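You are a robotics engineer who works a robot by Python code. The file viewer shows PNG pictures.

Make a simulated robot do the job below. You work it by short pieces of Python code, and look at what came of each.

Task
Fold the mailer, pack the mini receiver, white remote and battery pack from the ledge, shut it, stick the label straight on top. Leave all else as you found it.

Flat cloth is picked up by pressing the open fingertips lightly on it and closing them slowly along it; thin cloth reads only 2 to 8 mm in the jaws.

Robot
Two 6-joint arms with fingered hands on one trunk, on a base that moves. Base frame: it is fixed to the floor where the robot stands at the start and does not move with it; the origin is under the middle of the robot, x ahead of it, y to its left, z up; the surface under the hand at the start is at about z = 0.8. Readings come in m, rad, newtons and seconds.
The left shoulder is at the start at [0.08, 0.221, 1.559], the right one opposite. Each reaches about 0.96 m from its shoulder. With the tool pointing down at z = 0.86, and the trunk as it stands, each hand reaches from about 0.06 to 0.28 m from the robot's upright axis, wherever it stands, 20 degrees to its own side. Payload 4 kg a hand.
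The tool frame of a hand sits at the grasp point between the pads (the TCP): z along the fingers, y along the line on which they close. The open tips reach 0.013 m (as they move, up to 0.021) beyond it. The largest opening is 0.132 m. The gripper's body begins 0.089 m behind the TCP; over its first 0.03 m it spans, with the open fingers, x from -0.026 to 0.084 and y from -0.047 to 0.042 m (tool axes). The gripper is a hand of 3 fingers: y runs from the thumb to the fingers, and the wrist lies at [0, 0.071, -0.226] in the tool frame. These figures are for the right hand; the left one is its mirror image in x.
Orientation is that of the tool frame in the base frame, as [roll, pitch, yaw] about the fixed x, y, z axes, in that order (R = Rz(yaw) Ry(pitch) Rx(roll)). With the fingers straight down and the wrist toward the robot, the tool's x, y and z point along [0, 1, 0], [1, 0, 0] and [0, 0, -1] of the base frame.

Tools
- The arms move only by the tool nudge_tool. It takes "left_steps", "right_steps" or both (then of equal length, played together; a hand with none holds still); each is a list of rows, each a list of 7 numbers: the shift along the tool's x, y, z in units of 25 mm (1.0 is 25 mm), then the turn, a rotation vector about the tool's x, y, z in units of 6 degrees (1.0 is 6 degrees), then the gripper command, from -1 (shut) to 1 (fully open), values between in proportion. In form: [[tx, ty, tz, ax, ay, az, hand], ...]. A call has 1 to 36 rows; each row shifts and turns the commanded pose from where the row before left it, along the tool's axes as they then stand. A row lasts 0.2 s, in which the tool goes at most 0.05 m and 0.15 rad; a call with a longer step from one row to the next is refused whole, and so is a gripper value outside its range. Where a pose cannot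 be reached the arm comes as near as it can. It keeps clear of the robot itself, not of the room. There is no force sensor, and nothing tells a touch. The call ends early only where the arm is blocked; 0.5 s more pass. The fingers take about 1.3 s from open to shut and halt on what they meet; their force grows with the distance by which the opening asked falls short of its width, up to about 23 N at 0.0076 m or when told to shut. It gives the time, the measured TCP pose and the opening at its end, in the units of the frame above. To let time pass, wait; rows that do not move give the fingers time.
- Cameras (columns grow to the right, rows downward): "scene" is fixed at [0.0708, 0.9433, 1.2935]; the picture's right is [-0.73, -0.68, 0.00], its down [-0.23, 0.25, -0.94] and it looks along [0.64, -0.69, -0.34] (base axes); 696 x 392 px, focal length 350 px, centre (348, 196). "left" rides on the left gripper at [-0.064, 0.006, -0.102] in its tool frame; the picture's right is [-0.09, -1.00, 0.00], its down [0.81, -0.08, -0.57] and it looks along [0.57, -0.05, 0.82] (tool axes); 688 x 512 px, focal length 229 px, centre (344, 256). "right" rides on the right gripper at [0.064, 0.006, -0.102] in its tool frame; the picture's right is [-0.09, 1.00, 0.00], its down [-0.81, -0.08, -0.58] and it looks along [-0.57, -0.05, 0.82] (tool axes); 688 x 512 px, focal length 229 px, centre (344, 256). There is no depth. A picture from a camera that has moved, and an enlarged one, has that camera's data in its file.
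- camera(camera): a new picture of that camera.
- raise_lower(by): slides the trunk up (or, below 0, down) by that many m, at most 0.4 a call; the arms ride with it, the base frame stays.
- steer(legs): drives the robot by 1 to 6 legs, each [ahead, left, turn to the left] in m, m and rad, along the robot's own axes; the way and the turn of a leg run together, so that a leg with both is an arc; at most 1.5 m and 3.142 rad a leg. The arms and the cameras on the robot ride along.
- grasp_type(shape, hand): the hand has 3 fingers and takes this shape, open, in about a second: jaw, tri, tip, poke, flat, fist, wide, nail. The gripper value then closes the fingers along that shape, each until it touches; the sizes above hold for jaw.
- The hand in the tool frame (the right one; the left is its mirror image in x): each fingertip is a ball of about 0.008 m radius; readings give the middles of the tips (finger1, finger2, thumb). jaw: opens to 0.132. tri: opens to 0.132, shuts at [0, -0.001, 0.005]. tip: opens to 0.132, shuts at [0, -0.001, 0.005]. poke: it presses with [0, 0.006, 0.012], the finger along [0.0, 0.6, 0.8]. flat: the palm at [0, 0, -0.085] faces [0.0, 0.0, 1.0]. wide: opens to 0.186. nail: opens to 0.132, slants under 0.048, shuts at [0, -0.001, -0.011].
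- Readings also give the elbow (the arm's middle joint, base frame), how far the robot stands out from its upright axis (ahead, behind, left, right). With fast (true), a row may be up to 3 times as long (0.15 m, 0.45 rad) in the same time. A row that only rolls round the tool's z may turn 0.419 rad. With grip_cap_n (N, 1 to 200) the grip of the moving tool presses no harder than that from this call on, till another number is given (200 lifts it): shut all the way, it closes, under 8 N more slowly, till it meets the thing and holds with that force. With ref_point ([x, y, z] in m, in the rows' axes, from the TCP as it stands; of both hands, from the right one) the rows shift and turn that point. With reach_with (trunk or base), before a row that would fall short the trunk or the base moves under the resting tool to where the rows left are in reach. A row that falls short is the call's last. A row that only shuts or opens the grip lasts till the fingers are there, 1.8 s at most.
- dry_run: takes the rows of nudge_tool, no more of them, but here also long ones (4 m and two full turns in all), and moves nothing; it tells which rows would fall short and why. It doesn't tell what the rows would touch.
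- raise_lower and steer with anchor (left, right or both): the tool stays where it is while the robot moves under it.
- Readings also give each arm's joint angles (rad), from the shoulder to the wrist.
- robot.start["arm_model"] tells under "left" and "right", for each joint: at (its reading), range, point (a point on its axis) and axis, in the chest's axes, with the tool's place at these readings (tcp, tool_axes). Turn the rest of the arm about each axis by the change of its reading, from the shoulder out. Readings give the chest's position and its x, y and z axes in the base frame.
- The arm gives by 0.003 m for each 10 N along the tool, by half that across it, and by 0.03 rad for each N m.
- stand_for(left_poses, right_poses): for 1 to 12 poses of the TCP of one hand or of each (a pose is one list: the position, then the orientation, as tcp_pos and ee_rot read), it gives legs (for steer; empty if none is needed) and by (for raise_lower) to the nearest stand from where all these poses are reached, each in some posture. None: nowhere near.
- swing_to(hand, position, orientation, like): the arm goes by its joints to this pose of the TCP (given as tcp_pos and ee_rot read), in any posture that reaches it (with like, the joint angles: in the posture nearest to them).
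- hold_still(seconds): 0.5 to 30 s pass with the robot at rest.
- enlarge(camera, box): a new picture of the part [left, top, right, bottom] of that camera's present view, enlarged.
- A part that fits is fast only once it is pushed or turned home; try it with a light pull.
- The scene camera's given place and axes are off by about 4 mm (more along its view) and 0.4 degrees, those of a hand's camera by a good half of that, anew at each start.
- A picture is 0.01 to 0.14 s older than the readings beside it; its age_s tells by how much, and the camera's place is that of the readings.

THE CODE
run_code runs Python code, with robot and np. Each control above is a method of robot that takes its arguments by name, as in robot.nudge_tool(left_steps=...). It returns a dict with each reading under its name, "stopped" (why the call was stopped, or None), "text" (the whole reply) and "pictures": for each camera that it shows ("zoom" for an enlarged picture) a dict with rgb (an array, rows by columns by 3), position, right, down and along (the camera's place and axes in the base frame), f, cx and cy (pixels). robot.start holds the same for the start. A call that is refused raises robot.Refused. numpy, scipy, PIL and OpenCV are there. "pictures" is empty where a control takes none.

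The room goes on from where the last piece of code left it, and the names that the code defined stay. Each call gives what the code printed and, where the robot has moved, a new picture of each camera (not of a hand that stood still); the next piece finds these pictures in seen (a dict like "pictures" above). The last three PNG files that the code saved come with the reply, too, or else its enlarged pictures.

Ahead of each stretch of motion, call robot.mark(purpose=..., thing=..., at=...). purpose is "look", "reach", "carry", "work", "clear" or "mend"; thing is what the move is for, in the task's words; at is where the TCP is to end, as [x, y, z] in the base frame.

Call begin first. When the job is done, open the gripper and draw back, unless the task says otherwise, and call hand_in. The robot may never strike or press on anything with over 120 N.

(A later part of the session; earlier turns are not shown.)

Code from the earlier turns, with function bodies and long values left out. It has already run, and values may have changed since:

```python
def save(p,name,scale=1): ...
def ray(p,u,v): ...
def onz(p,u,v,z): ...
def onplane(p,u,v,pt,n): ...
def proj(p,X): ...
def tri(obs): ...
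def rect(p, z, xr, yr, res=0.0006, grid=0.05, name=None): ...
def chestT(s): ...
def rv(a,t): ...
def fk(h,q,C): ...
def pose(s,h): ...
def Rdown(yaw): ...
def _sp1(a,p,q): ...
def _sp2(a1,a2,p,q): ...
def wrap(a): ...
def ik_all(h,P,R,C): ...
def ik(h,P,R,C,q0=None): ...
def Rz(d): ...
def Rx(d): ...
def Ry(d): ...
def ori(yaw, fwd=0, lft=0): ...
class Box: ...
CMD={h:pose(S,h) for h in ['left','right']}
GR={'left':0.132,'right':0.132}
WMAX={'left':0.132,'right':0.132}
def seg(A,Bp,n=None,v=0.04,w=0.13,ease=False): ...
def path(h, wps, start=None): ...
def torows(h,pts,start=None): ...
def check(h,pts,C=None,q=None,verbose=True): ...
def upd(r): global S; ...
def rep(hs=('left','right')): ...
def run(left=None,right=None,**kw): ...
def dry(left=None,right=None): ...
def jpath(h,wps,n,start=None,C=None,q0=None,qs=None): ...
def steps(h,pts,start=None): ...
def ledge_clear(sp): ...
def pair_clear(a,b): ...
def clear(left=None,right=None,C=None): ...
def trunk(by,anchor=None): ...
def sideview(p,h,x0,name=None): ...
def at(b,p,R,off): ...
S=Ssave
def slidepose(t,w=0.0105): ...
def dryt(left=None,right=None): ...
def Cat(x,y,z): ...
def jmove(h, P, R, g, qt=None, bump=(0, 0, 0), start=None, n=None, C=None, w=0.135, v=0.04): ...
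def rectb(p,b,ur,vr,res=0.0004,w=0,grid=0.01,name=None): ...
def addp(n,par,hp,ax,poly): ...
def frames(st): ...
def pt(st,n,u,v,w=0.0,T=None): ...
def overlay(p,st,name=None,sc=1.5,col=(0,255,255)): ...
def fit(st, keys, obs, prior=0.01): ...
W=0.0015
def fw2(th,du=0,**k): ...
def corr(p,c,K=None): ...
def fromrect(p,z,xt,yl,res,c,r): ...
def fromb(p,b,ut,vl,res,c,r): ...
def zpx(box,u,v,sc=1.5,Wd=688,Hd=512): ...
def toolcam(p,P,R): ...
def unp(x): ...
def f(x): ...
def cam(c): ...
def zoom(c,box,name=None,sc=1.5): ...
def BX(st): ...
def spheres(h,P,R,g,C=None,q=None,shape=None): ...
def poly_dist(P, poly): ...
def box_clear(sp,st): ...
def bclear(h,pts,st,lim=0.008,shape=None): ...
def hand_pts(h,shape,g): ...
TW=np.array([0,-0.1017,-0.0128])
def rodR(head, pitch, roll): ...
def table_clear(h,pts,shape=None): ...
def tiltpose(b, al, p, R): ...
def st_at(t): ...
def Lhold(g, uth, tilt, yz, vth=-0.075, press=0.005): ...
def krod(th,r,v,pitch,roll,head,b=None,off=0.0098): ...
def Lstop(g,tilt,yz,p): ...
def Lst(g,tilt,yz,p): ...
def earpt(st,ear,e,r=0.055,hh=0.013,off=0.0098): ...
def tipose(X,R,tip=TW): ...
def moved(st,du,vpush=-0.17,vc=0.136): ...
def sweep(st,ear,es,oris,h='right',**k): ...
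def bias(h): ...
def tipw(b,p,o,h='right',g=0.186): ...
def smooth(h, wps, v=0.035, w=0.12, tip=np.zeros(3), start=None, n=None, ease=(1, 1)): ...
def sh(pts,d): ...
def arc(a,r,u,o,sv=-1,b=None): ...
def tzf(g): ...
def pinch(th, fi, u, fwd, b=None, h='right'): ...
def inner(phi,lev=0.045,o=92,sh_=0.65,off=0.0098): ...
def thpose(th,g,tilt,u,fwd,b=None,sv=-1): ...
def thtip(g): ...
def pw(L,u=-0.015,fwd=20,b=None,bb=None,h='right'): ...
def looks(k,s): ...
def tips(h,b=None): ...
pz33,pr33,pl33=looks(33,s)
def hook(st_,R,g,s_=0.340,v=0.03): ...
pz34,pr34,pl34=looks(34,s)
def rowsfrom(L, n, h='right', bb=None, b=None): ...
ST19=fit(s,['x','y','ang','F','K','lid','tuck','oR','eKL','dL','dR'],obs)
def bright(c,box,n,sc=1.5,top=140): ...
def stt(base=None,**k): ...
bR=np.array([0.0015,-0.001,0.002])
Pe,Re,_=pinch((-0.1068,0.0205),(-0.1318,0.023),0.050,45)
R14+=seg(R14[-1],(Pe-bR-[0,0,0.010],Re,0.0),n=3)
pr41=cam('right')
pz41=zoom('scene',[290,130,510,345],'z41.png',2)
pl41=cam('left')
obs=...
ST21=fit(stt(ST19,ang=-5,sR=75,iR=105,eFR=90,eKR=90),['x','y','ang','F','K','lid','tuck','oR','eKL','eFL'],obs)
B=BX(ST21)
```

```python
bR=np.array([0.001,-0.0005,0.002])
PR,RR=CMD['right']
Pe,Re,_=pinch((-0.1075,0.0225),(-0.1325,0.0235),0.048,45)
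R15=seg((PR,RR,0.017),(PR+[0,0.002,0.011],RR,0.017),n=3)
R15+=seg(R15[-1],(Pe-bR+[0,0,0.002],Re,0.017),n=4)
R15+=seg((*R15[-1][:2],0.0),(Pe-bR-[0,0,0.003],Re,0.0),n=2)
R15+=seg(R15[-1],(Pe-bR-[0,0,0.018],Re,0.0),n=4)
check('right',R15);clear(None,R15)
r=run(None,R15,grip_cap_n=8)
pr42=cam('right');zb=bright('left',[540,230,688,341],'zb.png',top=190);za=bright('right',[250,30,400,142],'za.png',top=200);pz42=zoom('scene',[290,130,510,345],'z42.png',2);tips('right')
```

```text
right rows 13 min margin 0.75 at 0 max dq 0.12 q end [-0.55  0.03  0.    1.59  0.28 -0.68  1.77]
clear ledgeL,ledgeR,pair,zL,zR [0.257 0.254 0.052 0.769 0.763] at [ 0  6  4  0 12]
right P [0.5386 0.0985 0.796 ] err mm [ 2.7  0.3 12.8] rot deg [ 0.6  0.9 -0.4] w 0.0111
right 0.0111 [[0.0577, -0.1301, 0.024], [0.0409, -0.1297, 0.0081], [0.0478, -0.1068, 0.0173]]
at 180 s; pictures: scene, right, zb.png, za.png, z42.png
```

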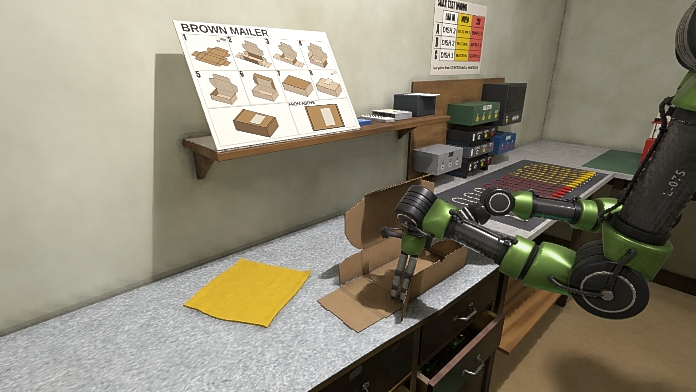

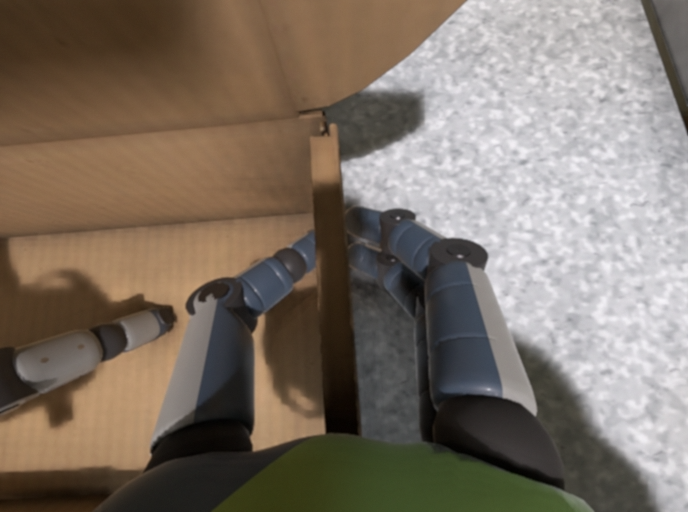

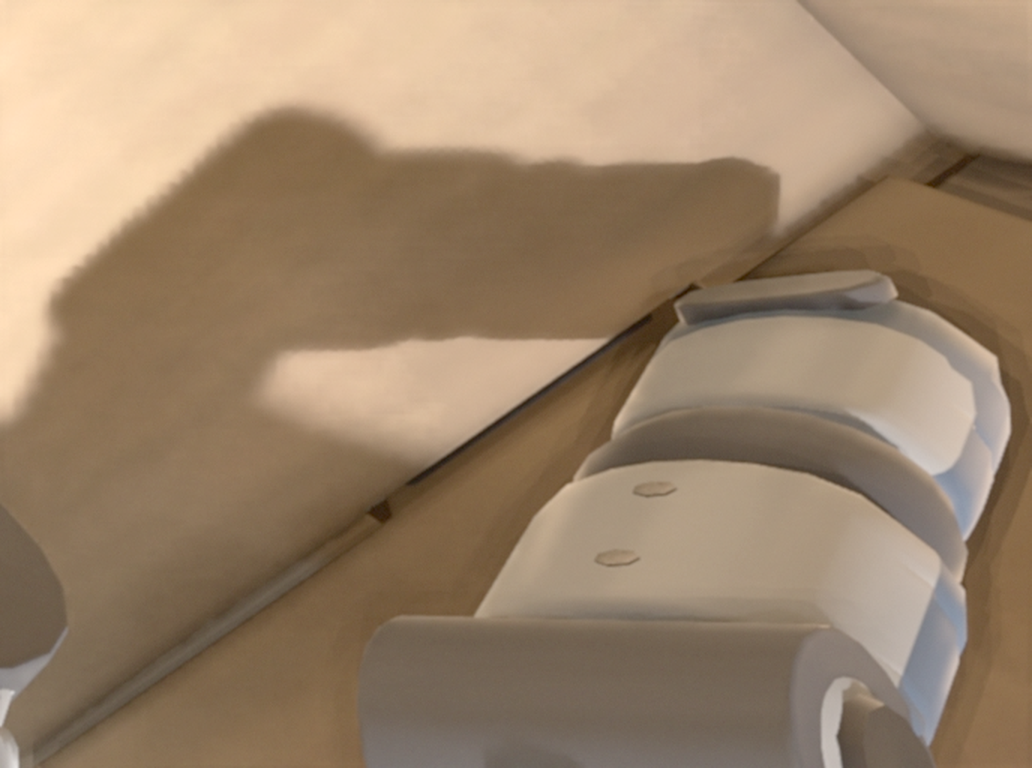

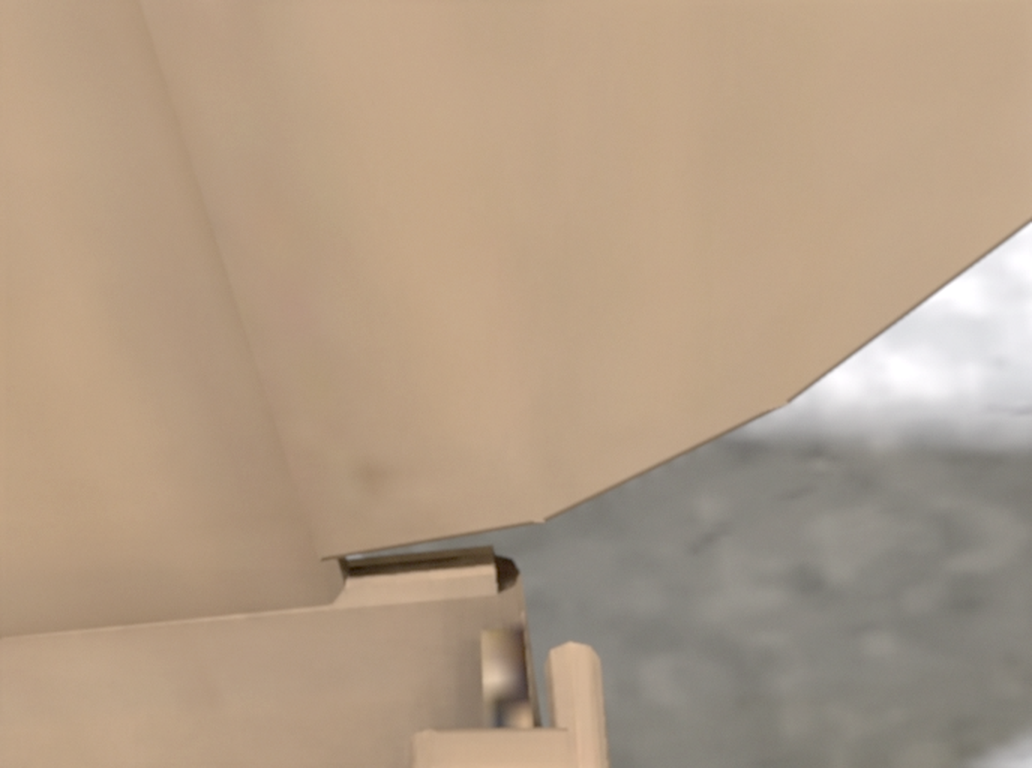

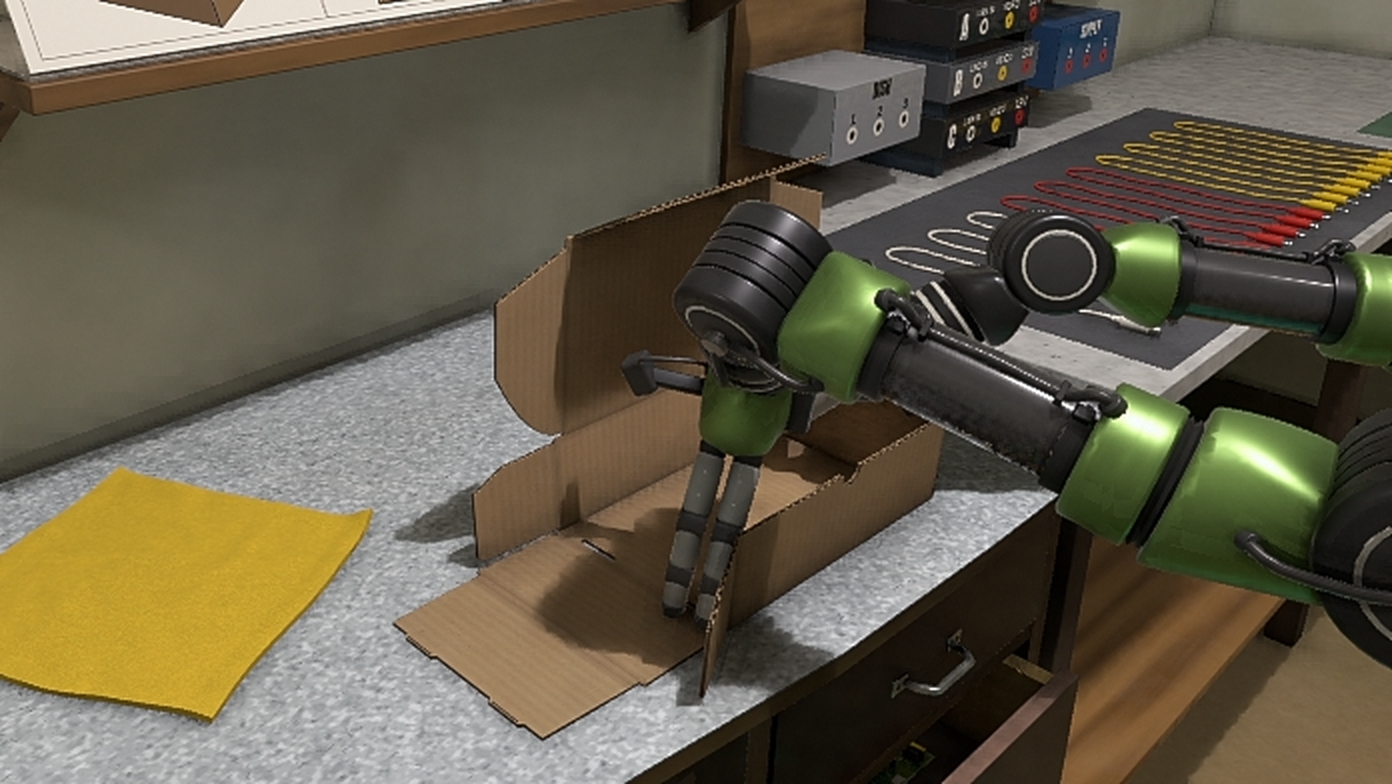

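```python
for px in [(0,462),(128,520)]: print(onz(pl41,px[0]/2,px[1]/2,0.774).round(4))
for px in [(0,575),(95,597)]: print(onz(pl33,px[0]/2,px[1]/2,0.774).round(4))
for px in [(0,200),(250,410)]: print(onz(pl34,px[0]/2,px[1]/2,0.774).round(4))
for px in [(640,783),(800,690),(960,590)]: print(onz(pz42,px[0]/2,px[1]/2,0.774).round(4))
ST22=stt(ST21,sR=88,iR=92,F=88)
def turned(st,da,shift=(0,0)):
    c=BX(st).p(0.048,-0.12,0);o=c+Rz(da)@(BX(st).p(0,0,0)-c);return stt(st,x=o[0]+shift[0],y=o[1]+shift[1],ang=st['ang']+da)
STt=turned(ST22,11.5);Bt=BX(STt);print(STt['x'],STt['y'],pt(STt,'iL',-0.071,0.274))
def thposeL(ph,lev,g,tilt,u,fwd,b): return thpose(inner(ph,lev),g,tilt,u,fwd,b,sv=1)
keys={'ear0':sweep(ST22,'eKL',[-10],[(105,52,-15)],h='left',hh=0.02)[0][0],'earK':sweep(STt,'eKL',[158],[(85,50,-35)],h='left')[0][0],'earF0':sweep(STt,'eFL',[-45],[(78,47,0)],h='left')[0][0],'earF':sweep(STt,'eFL',[160],[(88,54,0)],h='left')[0][0],
'under':tipw(Bt,(-0.062,0.26,-0.034),(86,47,0),'left'),'up60':arc(60,0.12,0.0,(88,45,-10),1,Bt),'p124':thposeL(124,0.047,0.186,9,0.03,25,Bt),'p166':thposeL(166,0.045,0.057,33,0.04,38,Bt),'p270':thposeL(270,0.046,0.009,0,0.048,45,Bt)}
C0=chestT(S);print(type(C0),np.round(C0,3) if not isinstance(C0,tuple) else C0)
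```

```text
[0.4014 0.464  0.774 ]
[0.3952 0.4323 0.774 ]
[0.407  0.5013 0.774 ]
[0.4032 0.4748 0.774 ]
[0.4041 0.5003 0.774 ]
[0.3689 0.3886 0.774 ]
[0.3991 0.4908 0.774 ]
[0.3743 0.3658 0.774 ]
[0.3474 0.2055 0.774 ]
0.47990946608874024 0.2116879492766659 [0.3809 0.4768 0.7755]
<class 'numpy.ndarray'> [[ 1.     0.002 -0.001 -0.041]
 [-0.002  1.    -0.     0.068]
 [ 0.001  0.     1.     1.34 ]
 [ 0.     0.     0.     1.   ]]
at 180 s; pictures: none, as the robot has not moved
```

```python
STt=turned(ST22,13);Bt=BX(STt)
keys={'ear0':sweep(ST22,'eKL',[-10],[(105,52,-15)],h='left',hh=0.02)[0][0],'earK':sweep(STt,'eKL',[158],[(85,50,-35)],h='left')[0][0],'earF0':sweep(STt,'eFL',[-45],[(78,47,0)],h='left')[0][0],'earF':sweep(STt,'eFL',[160],[(88,54,0)],h='left')[0][0],
'under':tipw(Bt,(-0.062,0.26,-0.034),(86,47,0),'left'),'up60':arc(60,0.12,0.0,(88,45,-10),1,Bt),'p124':thposeL(124,0.047,0.186,9,0.03,25,Bt),'p166':thposeL(166,0.045,0.057,33,0.04,38,Bt),'p270':thposeL(270,0.046,0.009,0,0.048,45,Bt)}
def chest(x,y,hd=0,z=1.3396):
    C=np.eye(4);C[:3,:3]=Rz(hd);C[:3,3]=[x,y,z];return C
PR,RR=pose(S,'right');RRt=Rz(13)@RR
for x,y,hd in [(-0.04,0.066,0),(-0.04,0.16,0),(-0.04,0.24,0),(-0.04,0.32,0),(-0.02,0.24,0),(-0.04,0.24,-10),(-0.04,0.32,-10)]:
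    C=chest(x,y,hd);print((x,y,hd),{k:round(float(ik('left',p[0],p[1],C,np.array(S['left_joint angles']))[1]),2) for k,p in keys.items()},'R',round(ik('right',PR,RRt,C)[1],2),ik('right',PR,RRt,C)[0].round(1))
for k,p in keys.items(): print(k,ik('left',p[0],p[1],chest(-0.04,0.24),np.array(S['left_joint angles']))[0].round(2),p[0].round(3))
s=stt(STt,eKL=158)
for hd in [75,82,90]:
  for p_ in [46,52]:
    for ro in [-50,-40,-30]:
        a=sweep(STt,'eKL',[158],[(hd,p_,ro)],h='left',hh=0.012)[0][0];C=chest(-0.04,0.24);q,m=ik('left',a[0],a[1],C,np.array(S['left_joint angles']));sp=spheres('left',*a,C=C,q=q,shape='wide');keep=np.ones(len(sp),bool);keep[[25,26,33]]=False
        print(hd,p_,ro,round(m,2),{n:(round(d*1000),k) for n,(d,k) in box_clear(sp[keep],s).items() if d<0.012},sp[[7,16],2].round(3))
```

```text
(-0.04, 0.066, 0) {'ear0': -0.18, 'earK': 0.19, 'earF0': 0.02, 'earF': 0.11, 'under': 0.02, 'up60': -0.16, 'p124': 0.2, 'p166': 0.53, 'p270': 0.71} R 0.87 [-0.4  0.   0.   1.6  0.6 -0.9  1.4]
(-0.04, 0.16, 0) {'ear0': -0.06, 'earK': 0.29, 'earF0': 0.19, 'earF': 0.24, 'under': 0.08, 'up60': -0.07, 'p124': 0.36, 'p166': 0.7, 'p270': 0.68} R 0.85 [-0.2 -0.   0.   1.7  0.7 -1.   1.2]
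(-0.04, 0.24, 0) {'ear0': -0.0, 'earK': 0.39, 'earF0': 0.39, 'earF': 0.35, 'under': 0.18, 'up60': 0.03, 'p124': 0.52, 'p166': 0.68, 'p270': 0.7} R 0.83 [ 0.  -0.1  0.   1.7  0.8 -1.2  1. ]
(-0.04, 0.32, 0) {'ear0': 0.01, 'earK': 0.38, 'earF0': 0.45, 'earF': 0.46, 'under': 0.32, 'up60': 0.15, 'p124': 0.54, 'p166': 0.71, 'p270': 0.78} R 0.66 [ 0.2 -0.   0.   1.7  0.9 -1.3  0.8]
(-0.02, 0.24, 0) {'ear0': 0.09, 'earK': 0.38, 'earF0': 0.4, 'earF': 0.35, 'under': 0.16, 'up60': 0.02, 'p124': 0.48, 'p166': 0.64, 'p270': 0.66} R 0.77 [ 0.  -0.1  0.   1.8  0.8 -1.2  1. ]
(-0.04, 0.24, -10) {'ear0': 0.15, 'earK': 0.35, 'earF0': 0.35, 'earF': 0.33, 'under': 0.12, 'up60': -0.02, 'p124': 0.44, 'p166': 0.6, 'p270': 0.61} R 0.85 [-0.2  0.   0.   1.6  0.8 -1.2  1. ]
(-0.04, 0.32, -10) {'ear0': 0.18, 'earK': 0.38, 'earF0': 0.38, 'earF': 0.45, 'under': 0.27, 'up60': 0.11, 'p124': 0.43, 'p166': 0.62, 'p270': 0.68} R 0.7 [ 0.   0.1  0.   1.6  0.9 -1.3  0.9]
ear0 [ 0.1   1.    0.    0.21  0.54 -1.54  1.26] [0.633 0.484 0.79 ]
earK [-0.02  0.2   0.    1.56  0.64 -1.61  2.49] [0.45  0.366 0.795]
earF0 [ 0.19 -0.36  0.    2.11  0.69 -1.61  1.8 ] [0.302 0.44  0.774]
earF [-0.12 -0.04  0.    1.89  0.56 -1.65  1.96] [0.402 0.375 0.789]
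under [ 0.5  -0.07  0.    1.73  0.69 -1.83  1.4 ] [0.362 0.559 0.73 ]
up60 [ 0.27  0.12  0.    1.9   0.81 -1.97  1.98] [0.422 0.488 0.864]
p124 [ 0.11 -0.06  0.    2.03  0.83 -1.49  1.6 ] [0.486 0.411 0.872]
p166 [-0.01 -0.2   0.    1.88  1.3  -0.97  1.27] [0.5   0.321 0.856]
p270 [-0.26 -0.18  0.    1.86  0.56 -0.83  1.46] [0.506 0.332 0.806]
75 46 -50 0.15 {'eFL': (1, 16), 'eKL': (7, 25)} [0.817 0.83 ]
75 46 -40 0.31 {'eKL': (7, 25)} [0.806 0.816]
75 46 -30 0.48 {'eKL': (8, 25), 'iL': (11, 7)} [0.796 0.805]
75 52 -50 0.07 {'eFL': (8, 16), 'eKL': (7, 25)} [0.835 0.847]
75 52 -40 0.24 {'eKL': (7, 25)} [0.825 0.834]
75 52 -30 0.41 {'eKL': (7, 25)} [0.817 0.824]
82 46 -50 0.26 {'eKL': (6, 25), 'dL': (6, 3)} [0.817 0.83 ]
82 46 -40 0.43 {'eKL': (6, 25), 'dL': (7, 3)} [0.806 0.816]
82 46 -30 0.45 {'eKL': (6, 25), 'dL': (8, 3), 'iL': (11, 7)} [0.796 0.805]
82 52 -50 0.19 {'eKL': (5, 25), 'dL': (3, 1)} [0.835 0.847]
82 52 -40 0.36 {'eKL': (6, 25), 'dL': (3, 1)} [0.825 0.834]
82 52 -30 0.41 {'eKL': (6, 25), 'dL': (4, 5)} [0.817 0.824]
90 46 -50 0.37 {'eKL': (4, 25), 'dL': (-7, 3)} [0.817 0.83 ]
90 46 -40 0.37 {'eKL': (5, 25), 'dL': (-6, 3)} [0.806 0.816]
90 46 -30 0.37 {'eKL': (5, 25), 'dL': (-4, 3), 'iL': (11, 7)} [0.796 0.805]
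90 52 -50 0.32 {'eKL': (4, 25), 'dL': (-11, 1)} [0.835 0.847]
90 52 -40 0.34 {'eKL': (4, 25), 'dL': (-11, 1)} [0.825 0.834]
90 52 -30 0.34 {'eKL': (4, 25), 'dL': (-10, 1)} [0.817 0.824]
at 180 s; pictures: none, as the robot has not moved
```

```python
Cn=chest(-0.04,0.28);qL=np.array(S['left_joint angles'])
def evalL(p,s,skip,C=Cn):
    q,m=ik('left',p[0],p[1],C,qL);sp=spheres('left',*p,C=C,q=q,shape='wide');keep=np.ones(len(sp),bool);keep[[25,26,27,33]]=False
    c=box_clear(sp[keep],s);e=min([c.pop(n)[0] for n in skip]);n=min(c,key=lambda k:c[k][0]);return round(float(m),2),round(e*1000),n,round(c[n][0]*1000),round(float(sp[[7,16],2].min()),3)
for nm,st_,e in [('e0',ST22,-6),('e0t',STt,0),('e45',STt,45),('e90',STt,90),('e125',STt,125),('e158',STt,158)]:
    res=[]
    for hd in [72,80,88,96]:
        for p_ in [42,48,54]:
            for ro in [-35,-20,0,20]:
                a,ss=sweep(st_,'eKL',[e],[(hd,p_,ro)],h='left',hh=0.018);v=evalL(a[0],ss[0],['eKL'])
                if v[3]>=9 and v[4]>0.793: res.append((min(v[0],0.35),v[1],hd,p_,ro,v))
    print(nm,[r[2:] for r in sorted(res,reverse=True)[:7]])
for a_,u in [(30,-0.03),(60,0.0),(85,0.02)]:
    print(a_,{o:round(float(ik('left',*arc(a_,0.12,u,o,1,Bt)[:2],Cn,qL)[1]),2) for o in [(86,47,0),(76,44,0),(76,44,12),(70,40,15),(70,36,20),(80,36,10)]})
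```

```text
e0 [(72, 48, 20, (0.43, -8, 'oL', 33, 0.797)), (72, 54, 20, (0.45, -9, 'dL', 34, 0.817)), (72, 48, -35, (0.36, -9, 'oL', 34, 0.807)), (72, 54, 0, (0.43, -10, 'dL', 34, 0.815)), (72, 54, -35, (0.38, -10, 'oL', 36, 0.826)), (72, 48, -20, (0.38, -10, 'oL', 34, 0.797)), (80, 54, 20, (0.37, -11, 'dL', 35, 0.817))]
e0t [(88, 48, 20, (0.35, -6, 'oL', 34, 0.797)), (80, 54, -35, (0.35, -6, 'oL', 36, 0.827)), (80, 48, -35, (0.39, -6, 'oL', 34, 0.808)), (80, 54, -20, (0.36, -7, 'oL', 36, 0.818)), (80, 48, -20, (0.4, -7, 'oL', 34, 0.797)), (80, 54, 0, (0.37, -8, 'oL', 36, 0.815)), (80, 48, 0, (0.41, -8, 'oL', 34, 0.794))]
e45 [(80, 42, -35, (0.39, 11, 'oL', 36, 0.794)), (80, 48, -35, (0.36, 10, 'oL', 38, 0.814)), (80, 48, -20, (0.37, 9, 'oL', 39, 0.803)), (72, 42, -35, (0.48, 9, 'oL', 36, 0.794)), (80, 48, 20, (0.4, 7, 'oL', 39, 0.803)), (80, 48, 0, (0.38, 7, 'oL', 39, 0.8)), (72, 48, -35, (0.41, 7, 'oL', 38, 0.814))]
e90 [(88, 42, -35, (0.35, 22, 'iL', 35, 0.797)), (80, 42, -35, (0.44, 22, 'iL', 28, 0.797)), (72, 42, -35, (0.4, 21, 'iL', 31, 0.797)), (88, 48, 20, (0.36, 19, 'dL', 21, 0.807)), (80, 48, -20, (0.41, 19, 'iL', 41, 0.807)), (80, 48, -35, (0.4, 19, 'iL', 42, 0.817)), (80, 48, 20, (0.44, 18, 'dL', 30, 0.807))]
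e125 [(80, 42, -35, (0.47, 21, 'iL', 13, 0.796)), (72, 48, 0, (0.56, 20, 'iL', 19, 0.803)), (72, 48, -20, (0.51, 20, 'iL', 21, 0.806)), (88, 42, -35, (0.41, 19, 'iL', 12, 0.796)), (80, 48, 0, (0.47, 19, 'dL', 15, 0.803)), (80, 48, -20, (0.46, 19, 'iL', 22, 0.806)), (80, 48, -35, (0.39, 18, 'dL', 30, 0.816))]
e158 [(72, 48, -20, (0.48, 14, 'iL', 18, 0.803)), (80, 48, -35, (0.37, 11, 'dL', 9, 0.813)), (72, 48, -35, (0.24, 14, 'dL', 21, 0.813)), (72, 54, -35, (0.16, 12, 'dL', 17, 0.833))]
30 {(86, 47, 0): 0.12, (76, 44, 0): 0.24, (76, 44, 12): 0.25, (70, 40, 15): 0.35, (70, 36, 20): 0.37, (80, 36, 10): 0.22}
60 {(86, 47, 0): 0.11, (76, 44, 0): 0.23, (76, 44, 12): 0.24, (70, 40, 15): 0.36, (70, 36, 20): 0.4, (80, 36, 10): 0.25}
85 {(86, 47, 0): 0.16, (76, 44, 0): 0.28, (76, 44, 12): 0.29, (70, 40, 15): 0.41, (70, 36, 20): 0.47, (80, 36, 10): 0.32}
at 180 s; pictures: none, as the robot has not moved
```

```python
PL,RL=CMD['left'];PR,RR=CMD['right']
Rl=Rz(-3)@ori(108,14)
L5=smooth('left',[(PL+[0.002,0,0.03],RL,0.132),(PL+[-0.004,0.004,0.082],RL,0.132),(np.array([0.445,0.30,0.895]),Rl,0.132)],v=0.03)
R16=seg((PR,RR,0.0),(PR+[0,0,0.0075],RR,0.0),n=2)
check('left',L5);bclear('left',L5[1:],ST22,lim=0.02);clear(L5,R16)
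ride=[(L5[-1][0]+[0,y,0],Rl,0.132) for y in np.linspace(0,0.21,8)];A=hand_pts('left','jaw',0.132)
print(min(min(d for d,k in box_clear(np.c_[A[:,:3]@r_.T+p,A[:,3]],ST22).values()) for p,r_,g in ride))
print(dryt(L5,R16+[R16[-1]]*(len(L5)-2)))
```

```text
left rows 6 min margin 0.24 at 5 max dq 0.11 q end [ 0.24 -0.01  0.    2.12  0.79 -1.77  1.81]
left near: {'F': '3mm row1 sph16', 'tuck': '13mm row2 sph4', 'eFL': '3mm row1 sph16'}
clear ledgeL,ledgeR,pair,zL,zR [0.212 0.262 0.054 0.782 0.766] at [3 1 1 0 0]
0.030087192088176305
every row is in reach
at 180 s; pictures: scene
```

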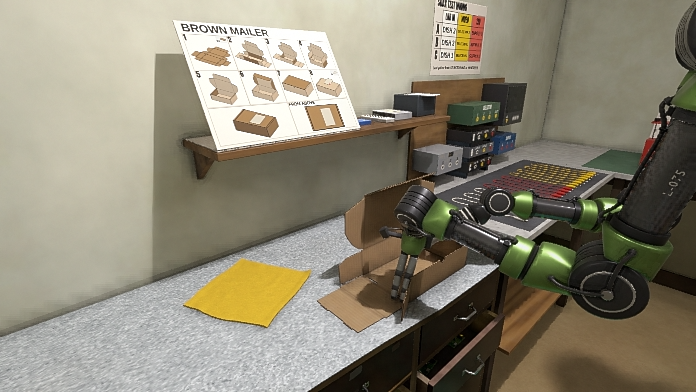

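```python
robot.mark(purpose='clear',thing='mailer floor',at=L5[-1][0].tolist())
run(L5,R16)
robot.mark(purpose='reach',thing='mailer: left back ear',at=[0.57,0.49,0.80])
b0=np.array(S['robot x, y, heading'])
r=robot.steer(legs=[[0,0.21,0]],anchor='right');upd(r);print(r['stopped'],S['robot x, y, heading'])
def rode(h,b0):
    b1=np.array(S['robot x, y, heading']);Q=Rz(np.degrees(b1[2]-b0[2]));CMD[h]=(np.r_[b1[:2],0]+Q@(CMD[h][0]-np.r_[b0[:2],0]),Q@CMD[h][1])
rode('left',b0)
r=robot.grasp_type(shape='wide',hand='left');upd(r);WMAX['left']=0.186;GR['left']=0.186;rep()
pz43,pr43,pl43=looks(43,ST22);tips('right')
```

```text
left P [0.4444 0.2999 0.8955] err mm [-0.6 -0.1  0.5] rot deg [ 0.1 -0.3 -0.1] w 0.1318
right P [0.5389 0.0976 0.7979] err mm [ 3.  -0.6  7.2] rot deg [ 0.5  1.  -0.3] w 0.0109
stopped in leg 1: the robot was blocked (the scanner: something stands in the base's way); the commanded pose is now the measured one [-0.0434, 0.2699, 0.001]
left P [0.4425 0.5031 0.8973] err mm [ 2.6 -1.2  2.3] rot deg [ 0.  -0.2  0.2] w 0.1848
right P [0.5388 0.1016 0.7976] err mm [2.9 3.4 6.9] rot deg [ 0.5  1.7 -0.1] w 0.0097
right 0.0097 [[0.0576, -0.1259, 0.0262], [0.0417, -0.1256, 0.008], [0.0485, -0.1028, 0.0182]]
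at 190 s; pictures: scene, right, left, z43.png, r43.png, l43.png
```

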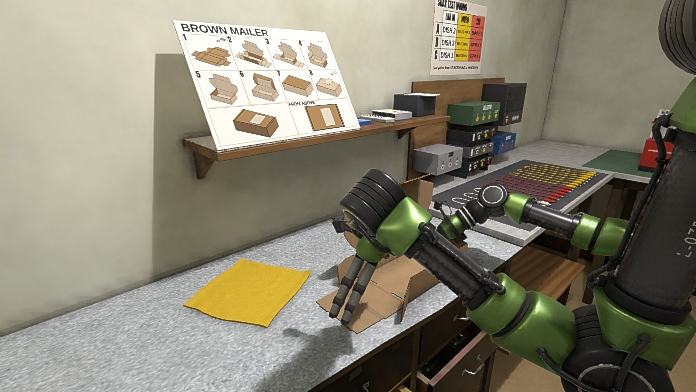

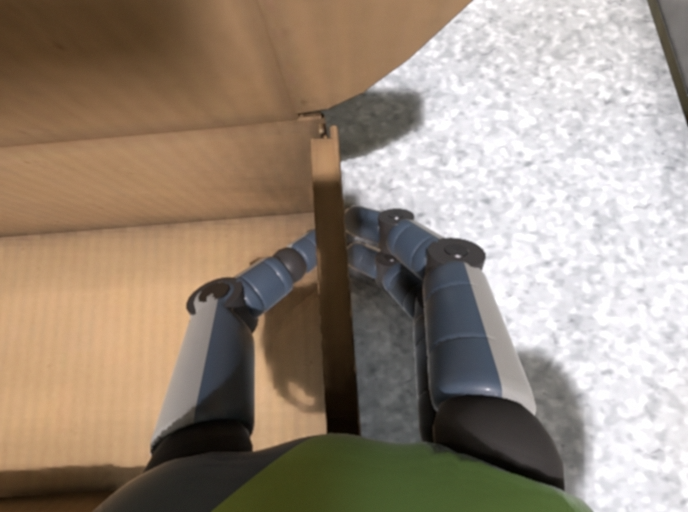

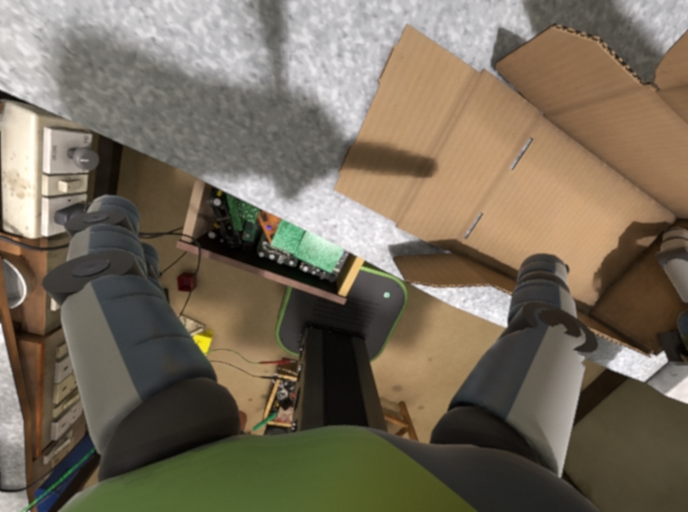

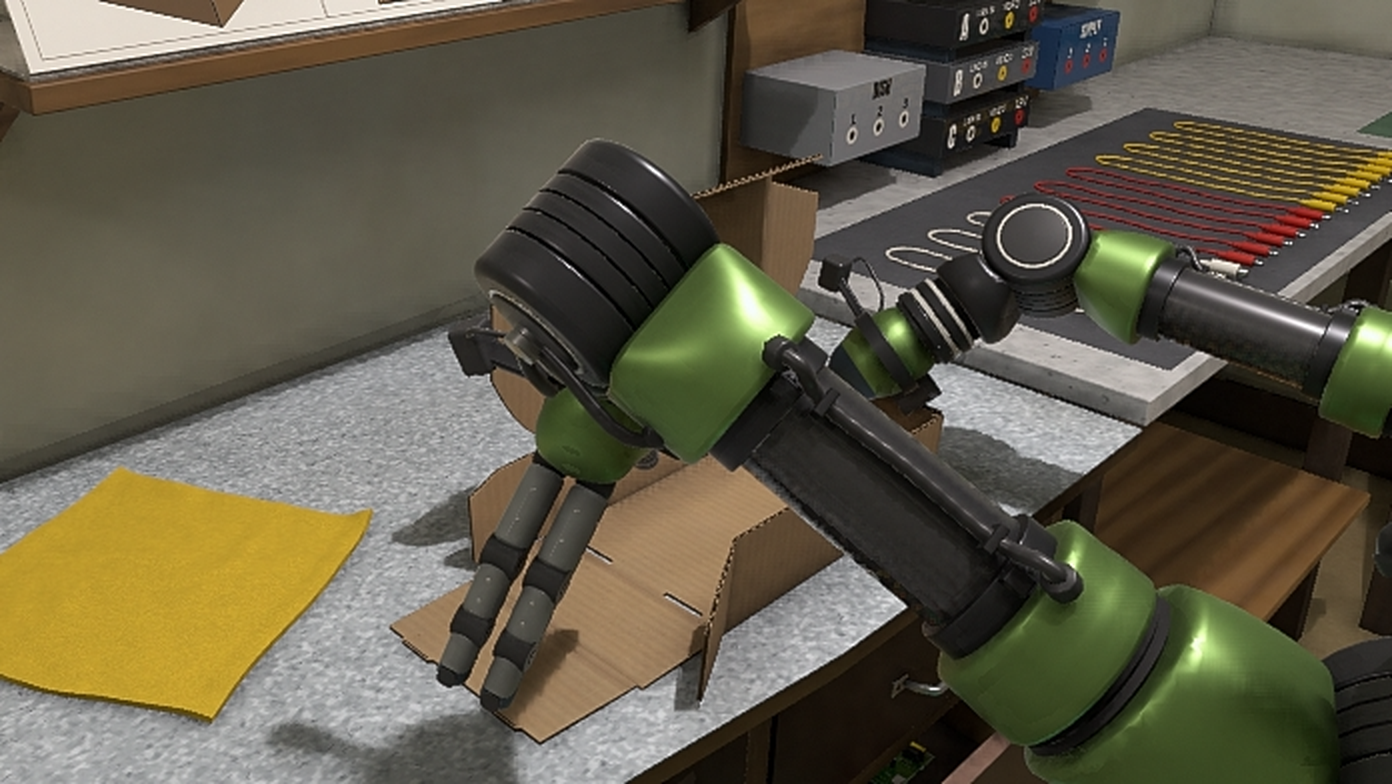

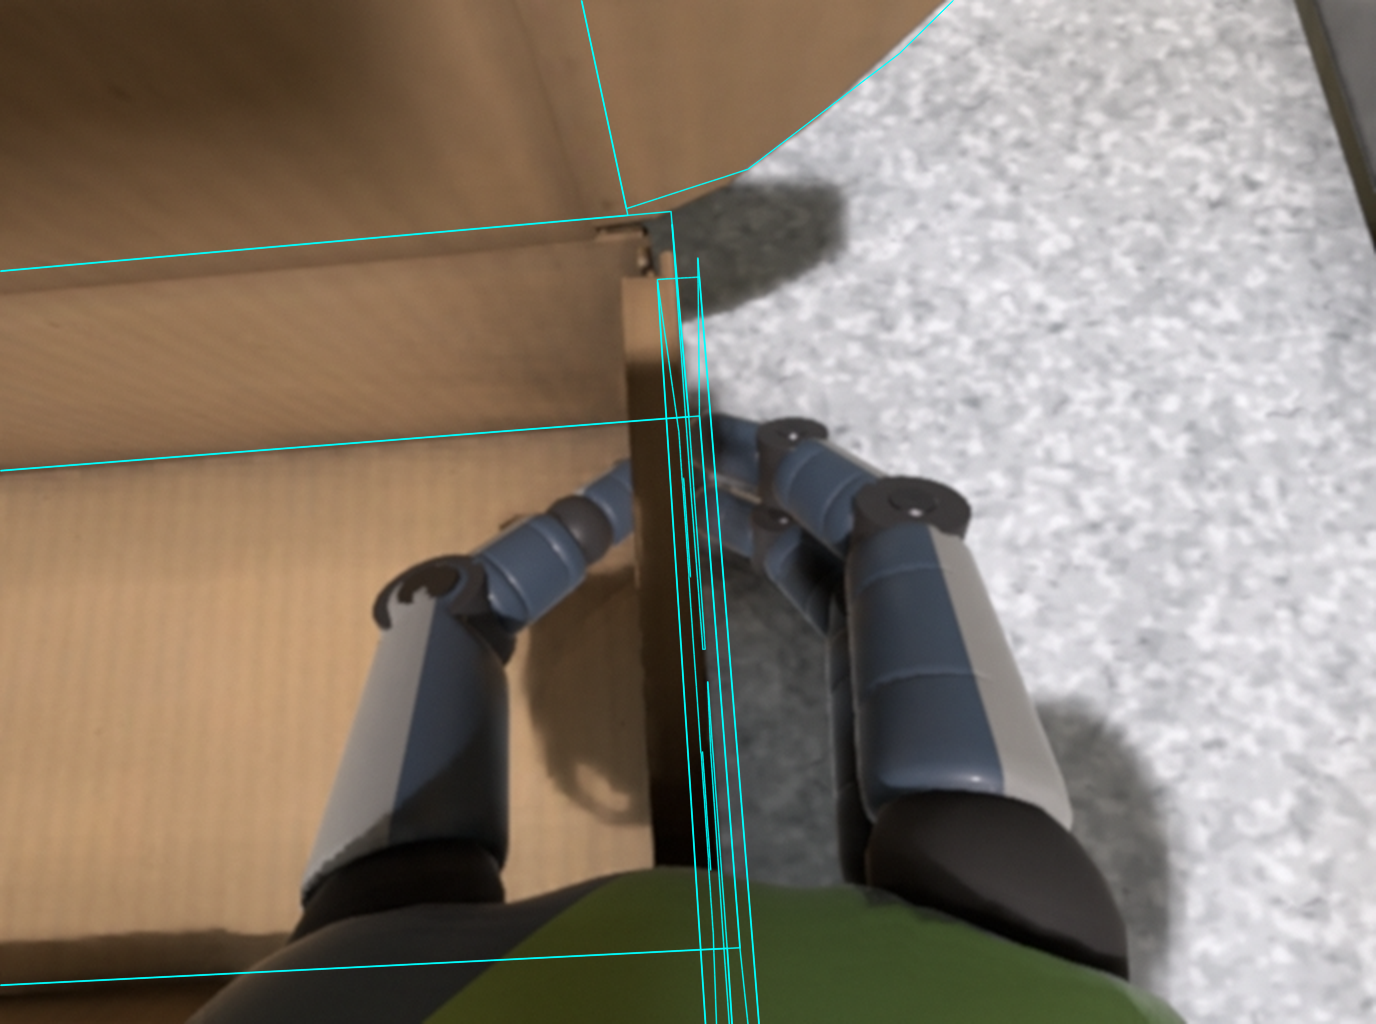

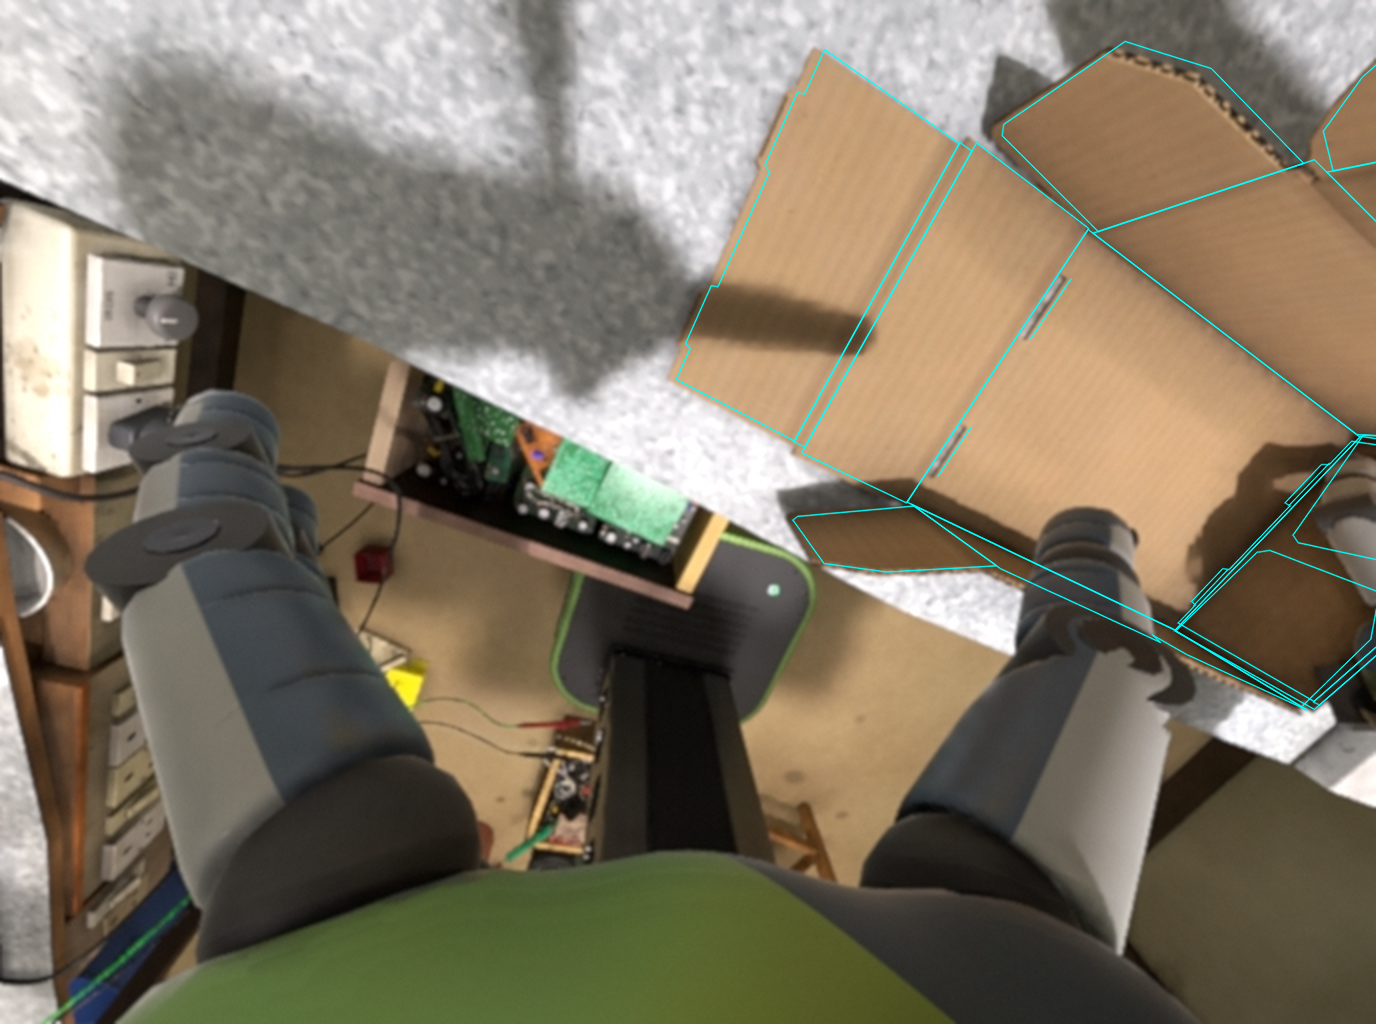

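```python
for h in CMD: CMD[h]=pose(S,h)
print(S['stands out'],S['chest position'])
obs=[(pl43,2,'iL',(0.071,0.274,W),(816,49)),(pl43,2,'iL',(-0.071,0.274,W),(670,378)),(pl43,2,'base',(0.056,0.1165,W),(1063,277)),(pl43,2,'base',(-0.056,0.1165,W),(931,475)),
(pl43,2,'eKL',(0.1315,0.192,0),(1113,51)),(pl43,2,'K',(0.1495,0.1195,0),(1308,170)),(pl43,2,'eFL',(-0.079,0.192,0),(787,519)),(pl43,2,'F',((-0.1495,0.1,0),(-0.1495,-0.1,0)),(1000,573)),
(pr43,2,'oR',(0.077,-0.196,0),(668,252)),(pr43,2,'K',(0.1495,-0.1195,0),(645,229)),(pr43,2,'base',((0.075,0.1,W),(0.075,-0.1,W)),(20,473)),(pr43,2,'oR',((-0.077,-0.196,-W),(0.077,-0.196,-W)),(717,860)),
(pz43,2,'iL',(0.071,0.274,W),(389,628)),(pz43,2,'iL',(-0.071,0.274,W),(541,743)),(pz43,2,'lid',(0.298,-0.109,W),(770,178))]
ST23=fit(ST22,['x','y','ang','F','K','lid','eKL','eFL'],obs);B=BX(ST23);tips('right')
for px in [(0,180),(400,358),(740,525),(1010,655)]: print(onz(pl43,px[0]/2,px[1]/2,0.774).round(4))
STt=turned(ST23,13);Bt=BX(STt);print(pt(STt,'iL',-0.071,0.274))
PR,RR=CMD['right'];c=B.p(0.048,-0.12,0);c[2]=0
R17=[(PR-[0,0,0.004],RR,0.0)]
for t in np.linspace(0,1,7)[1:]:
    Q=Rz(13*t);R17.append((c+Q@(PR-c)-[0,0,0.004],Q@RR,0.0))
check('right',R17)
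a,_=sweep(STt,'eKL',[-28],[(80,50,-22)],h='left',hh=0.02,r=0.056)
pre=(a[0][0]+[0.004,0.03,0.05],a[0][1],0.186);print(a[0][0],Bt.inv(a[0][0]+a[0][1]@TW))
mid=tipw(Bt,(0.06,0.25,0.09),(76,48,-12),'left')
L6=smooth('left',[mid,pre,a[0]],tip=TW,v=0.028)
check('left',L6);bclear('left',L6,ST23,lim=0.02);bclear('left',L6,STt,lim=0.02);table_clear('left',L6);print(len(L6),[round(float(spheres('left',*p)[[7,16],2].min()),3) for p in L6])
```

```text
[0.603, 0.29, 0.362, 0.293] [-0.0383, 0.2686, 1.3386]
{'x': 0.5044, 'y': 0.2253, 'ang': -5.2, 'F': 87.2, 'K': 85.5, 'lid': 6.0, 'eKL': -5.4, 'eFL': -30.3} res mm [1.1 1.1 0.7 0.7 1.7 2.9 1.2 0.2 0.7 0.4 0.2 1.6 2.3 1.7 0.7]
right 0.0097 [[0.0566, -0.1302, 0.0262], [0.0408, -0.1298, 0.008], [0.0477, -0.1071, 0.0182]]
[0.4426 0.77   0.774 ]
[0.4259 0.625  0.774 ]
[0.396  0.4394 0.774 ]
[0.3619 0.2168 0.774 ]
[0.3698 0.4756 0.7755]
right rows 7 min margin 0.76 at 6 max dq 0.05 q end [ 0.09 -0.06  0.    1.74  0.86 -1.25  0.95]
[0.5074 0.4753 0.7889] [0.1129 0.1643 0.0157]
left rows 11 min margin 0.14 at 3 max dq 0.10 q end [ 0.12  0.3   0.    1.44  0.64 -1.61  2.21]
left near: {'oL': '7mm row10 sph25', 'sL': '20mm row10 sph25'}
left near: {'eKL': '10mm row10 sph29'}
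left table clear 10mm row10 sph25
11 [0.893, 0.885, 0.878, 0.873, 0.869, 0.865, 0.862, 0.858, 0.844, 0.82, 0.806]
at 190 s; pictures: none, as the robot has not moved
```

```python
L6=smooth('left',[mid,pre],tip=TW,v=0.028,n=9)
robot.mark(purpose='work',thing='mailer: turn it so the left side panel overhangs the edge',at=R17[-1][0].tolist())
run(L6,R17,grip_cap_n=18)
pz44,pr44,pl44=looks(44,STt);tips('right',Bt)
```

```text
left P [0.5135 0.5068 0.8385] err mm [ 2.1  1.5 -0.4] rot deg [0.1 0.2 0.1] w 0.1852
right P [0.539  0.1029 0.7961] err mm [0.2 1.9 2.5] rot deg [-0.2 -0.1 -0.2] w 0.0092
right 0.0092 [[0.057, -0.1283, 0.0248], [0.0407, -0.1264, 0.0079], [0.0474, -0.1065, 0.0173]]
at 192 s; pictures: scene, right, left, z44.png, r44.png, l44.png
```

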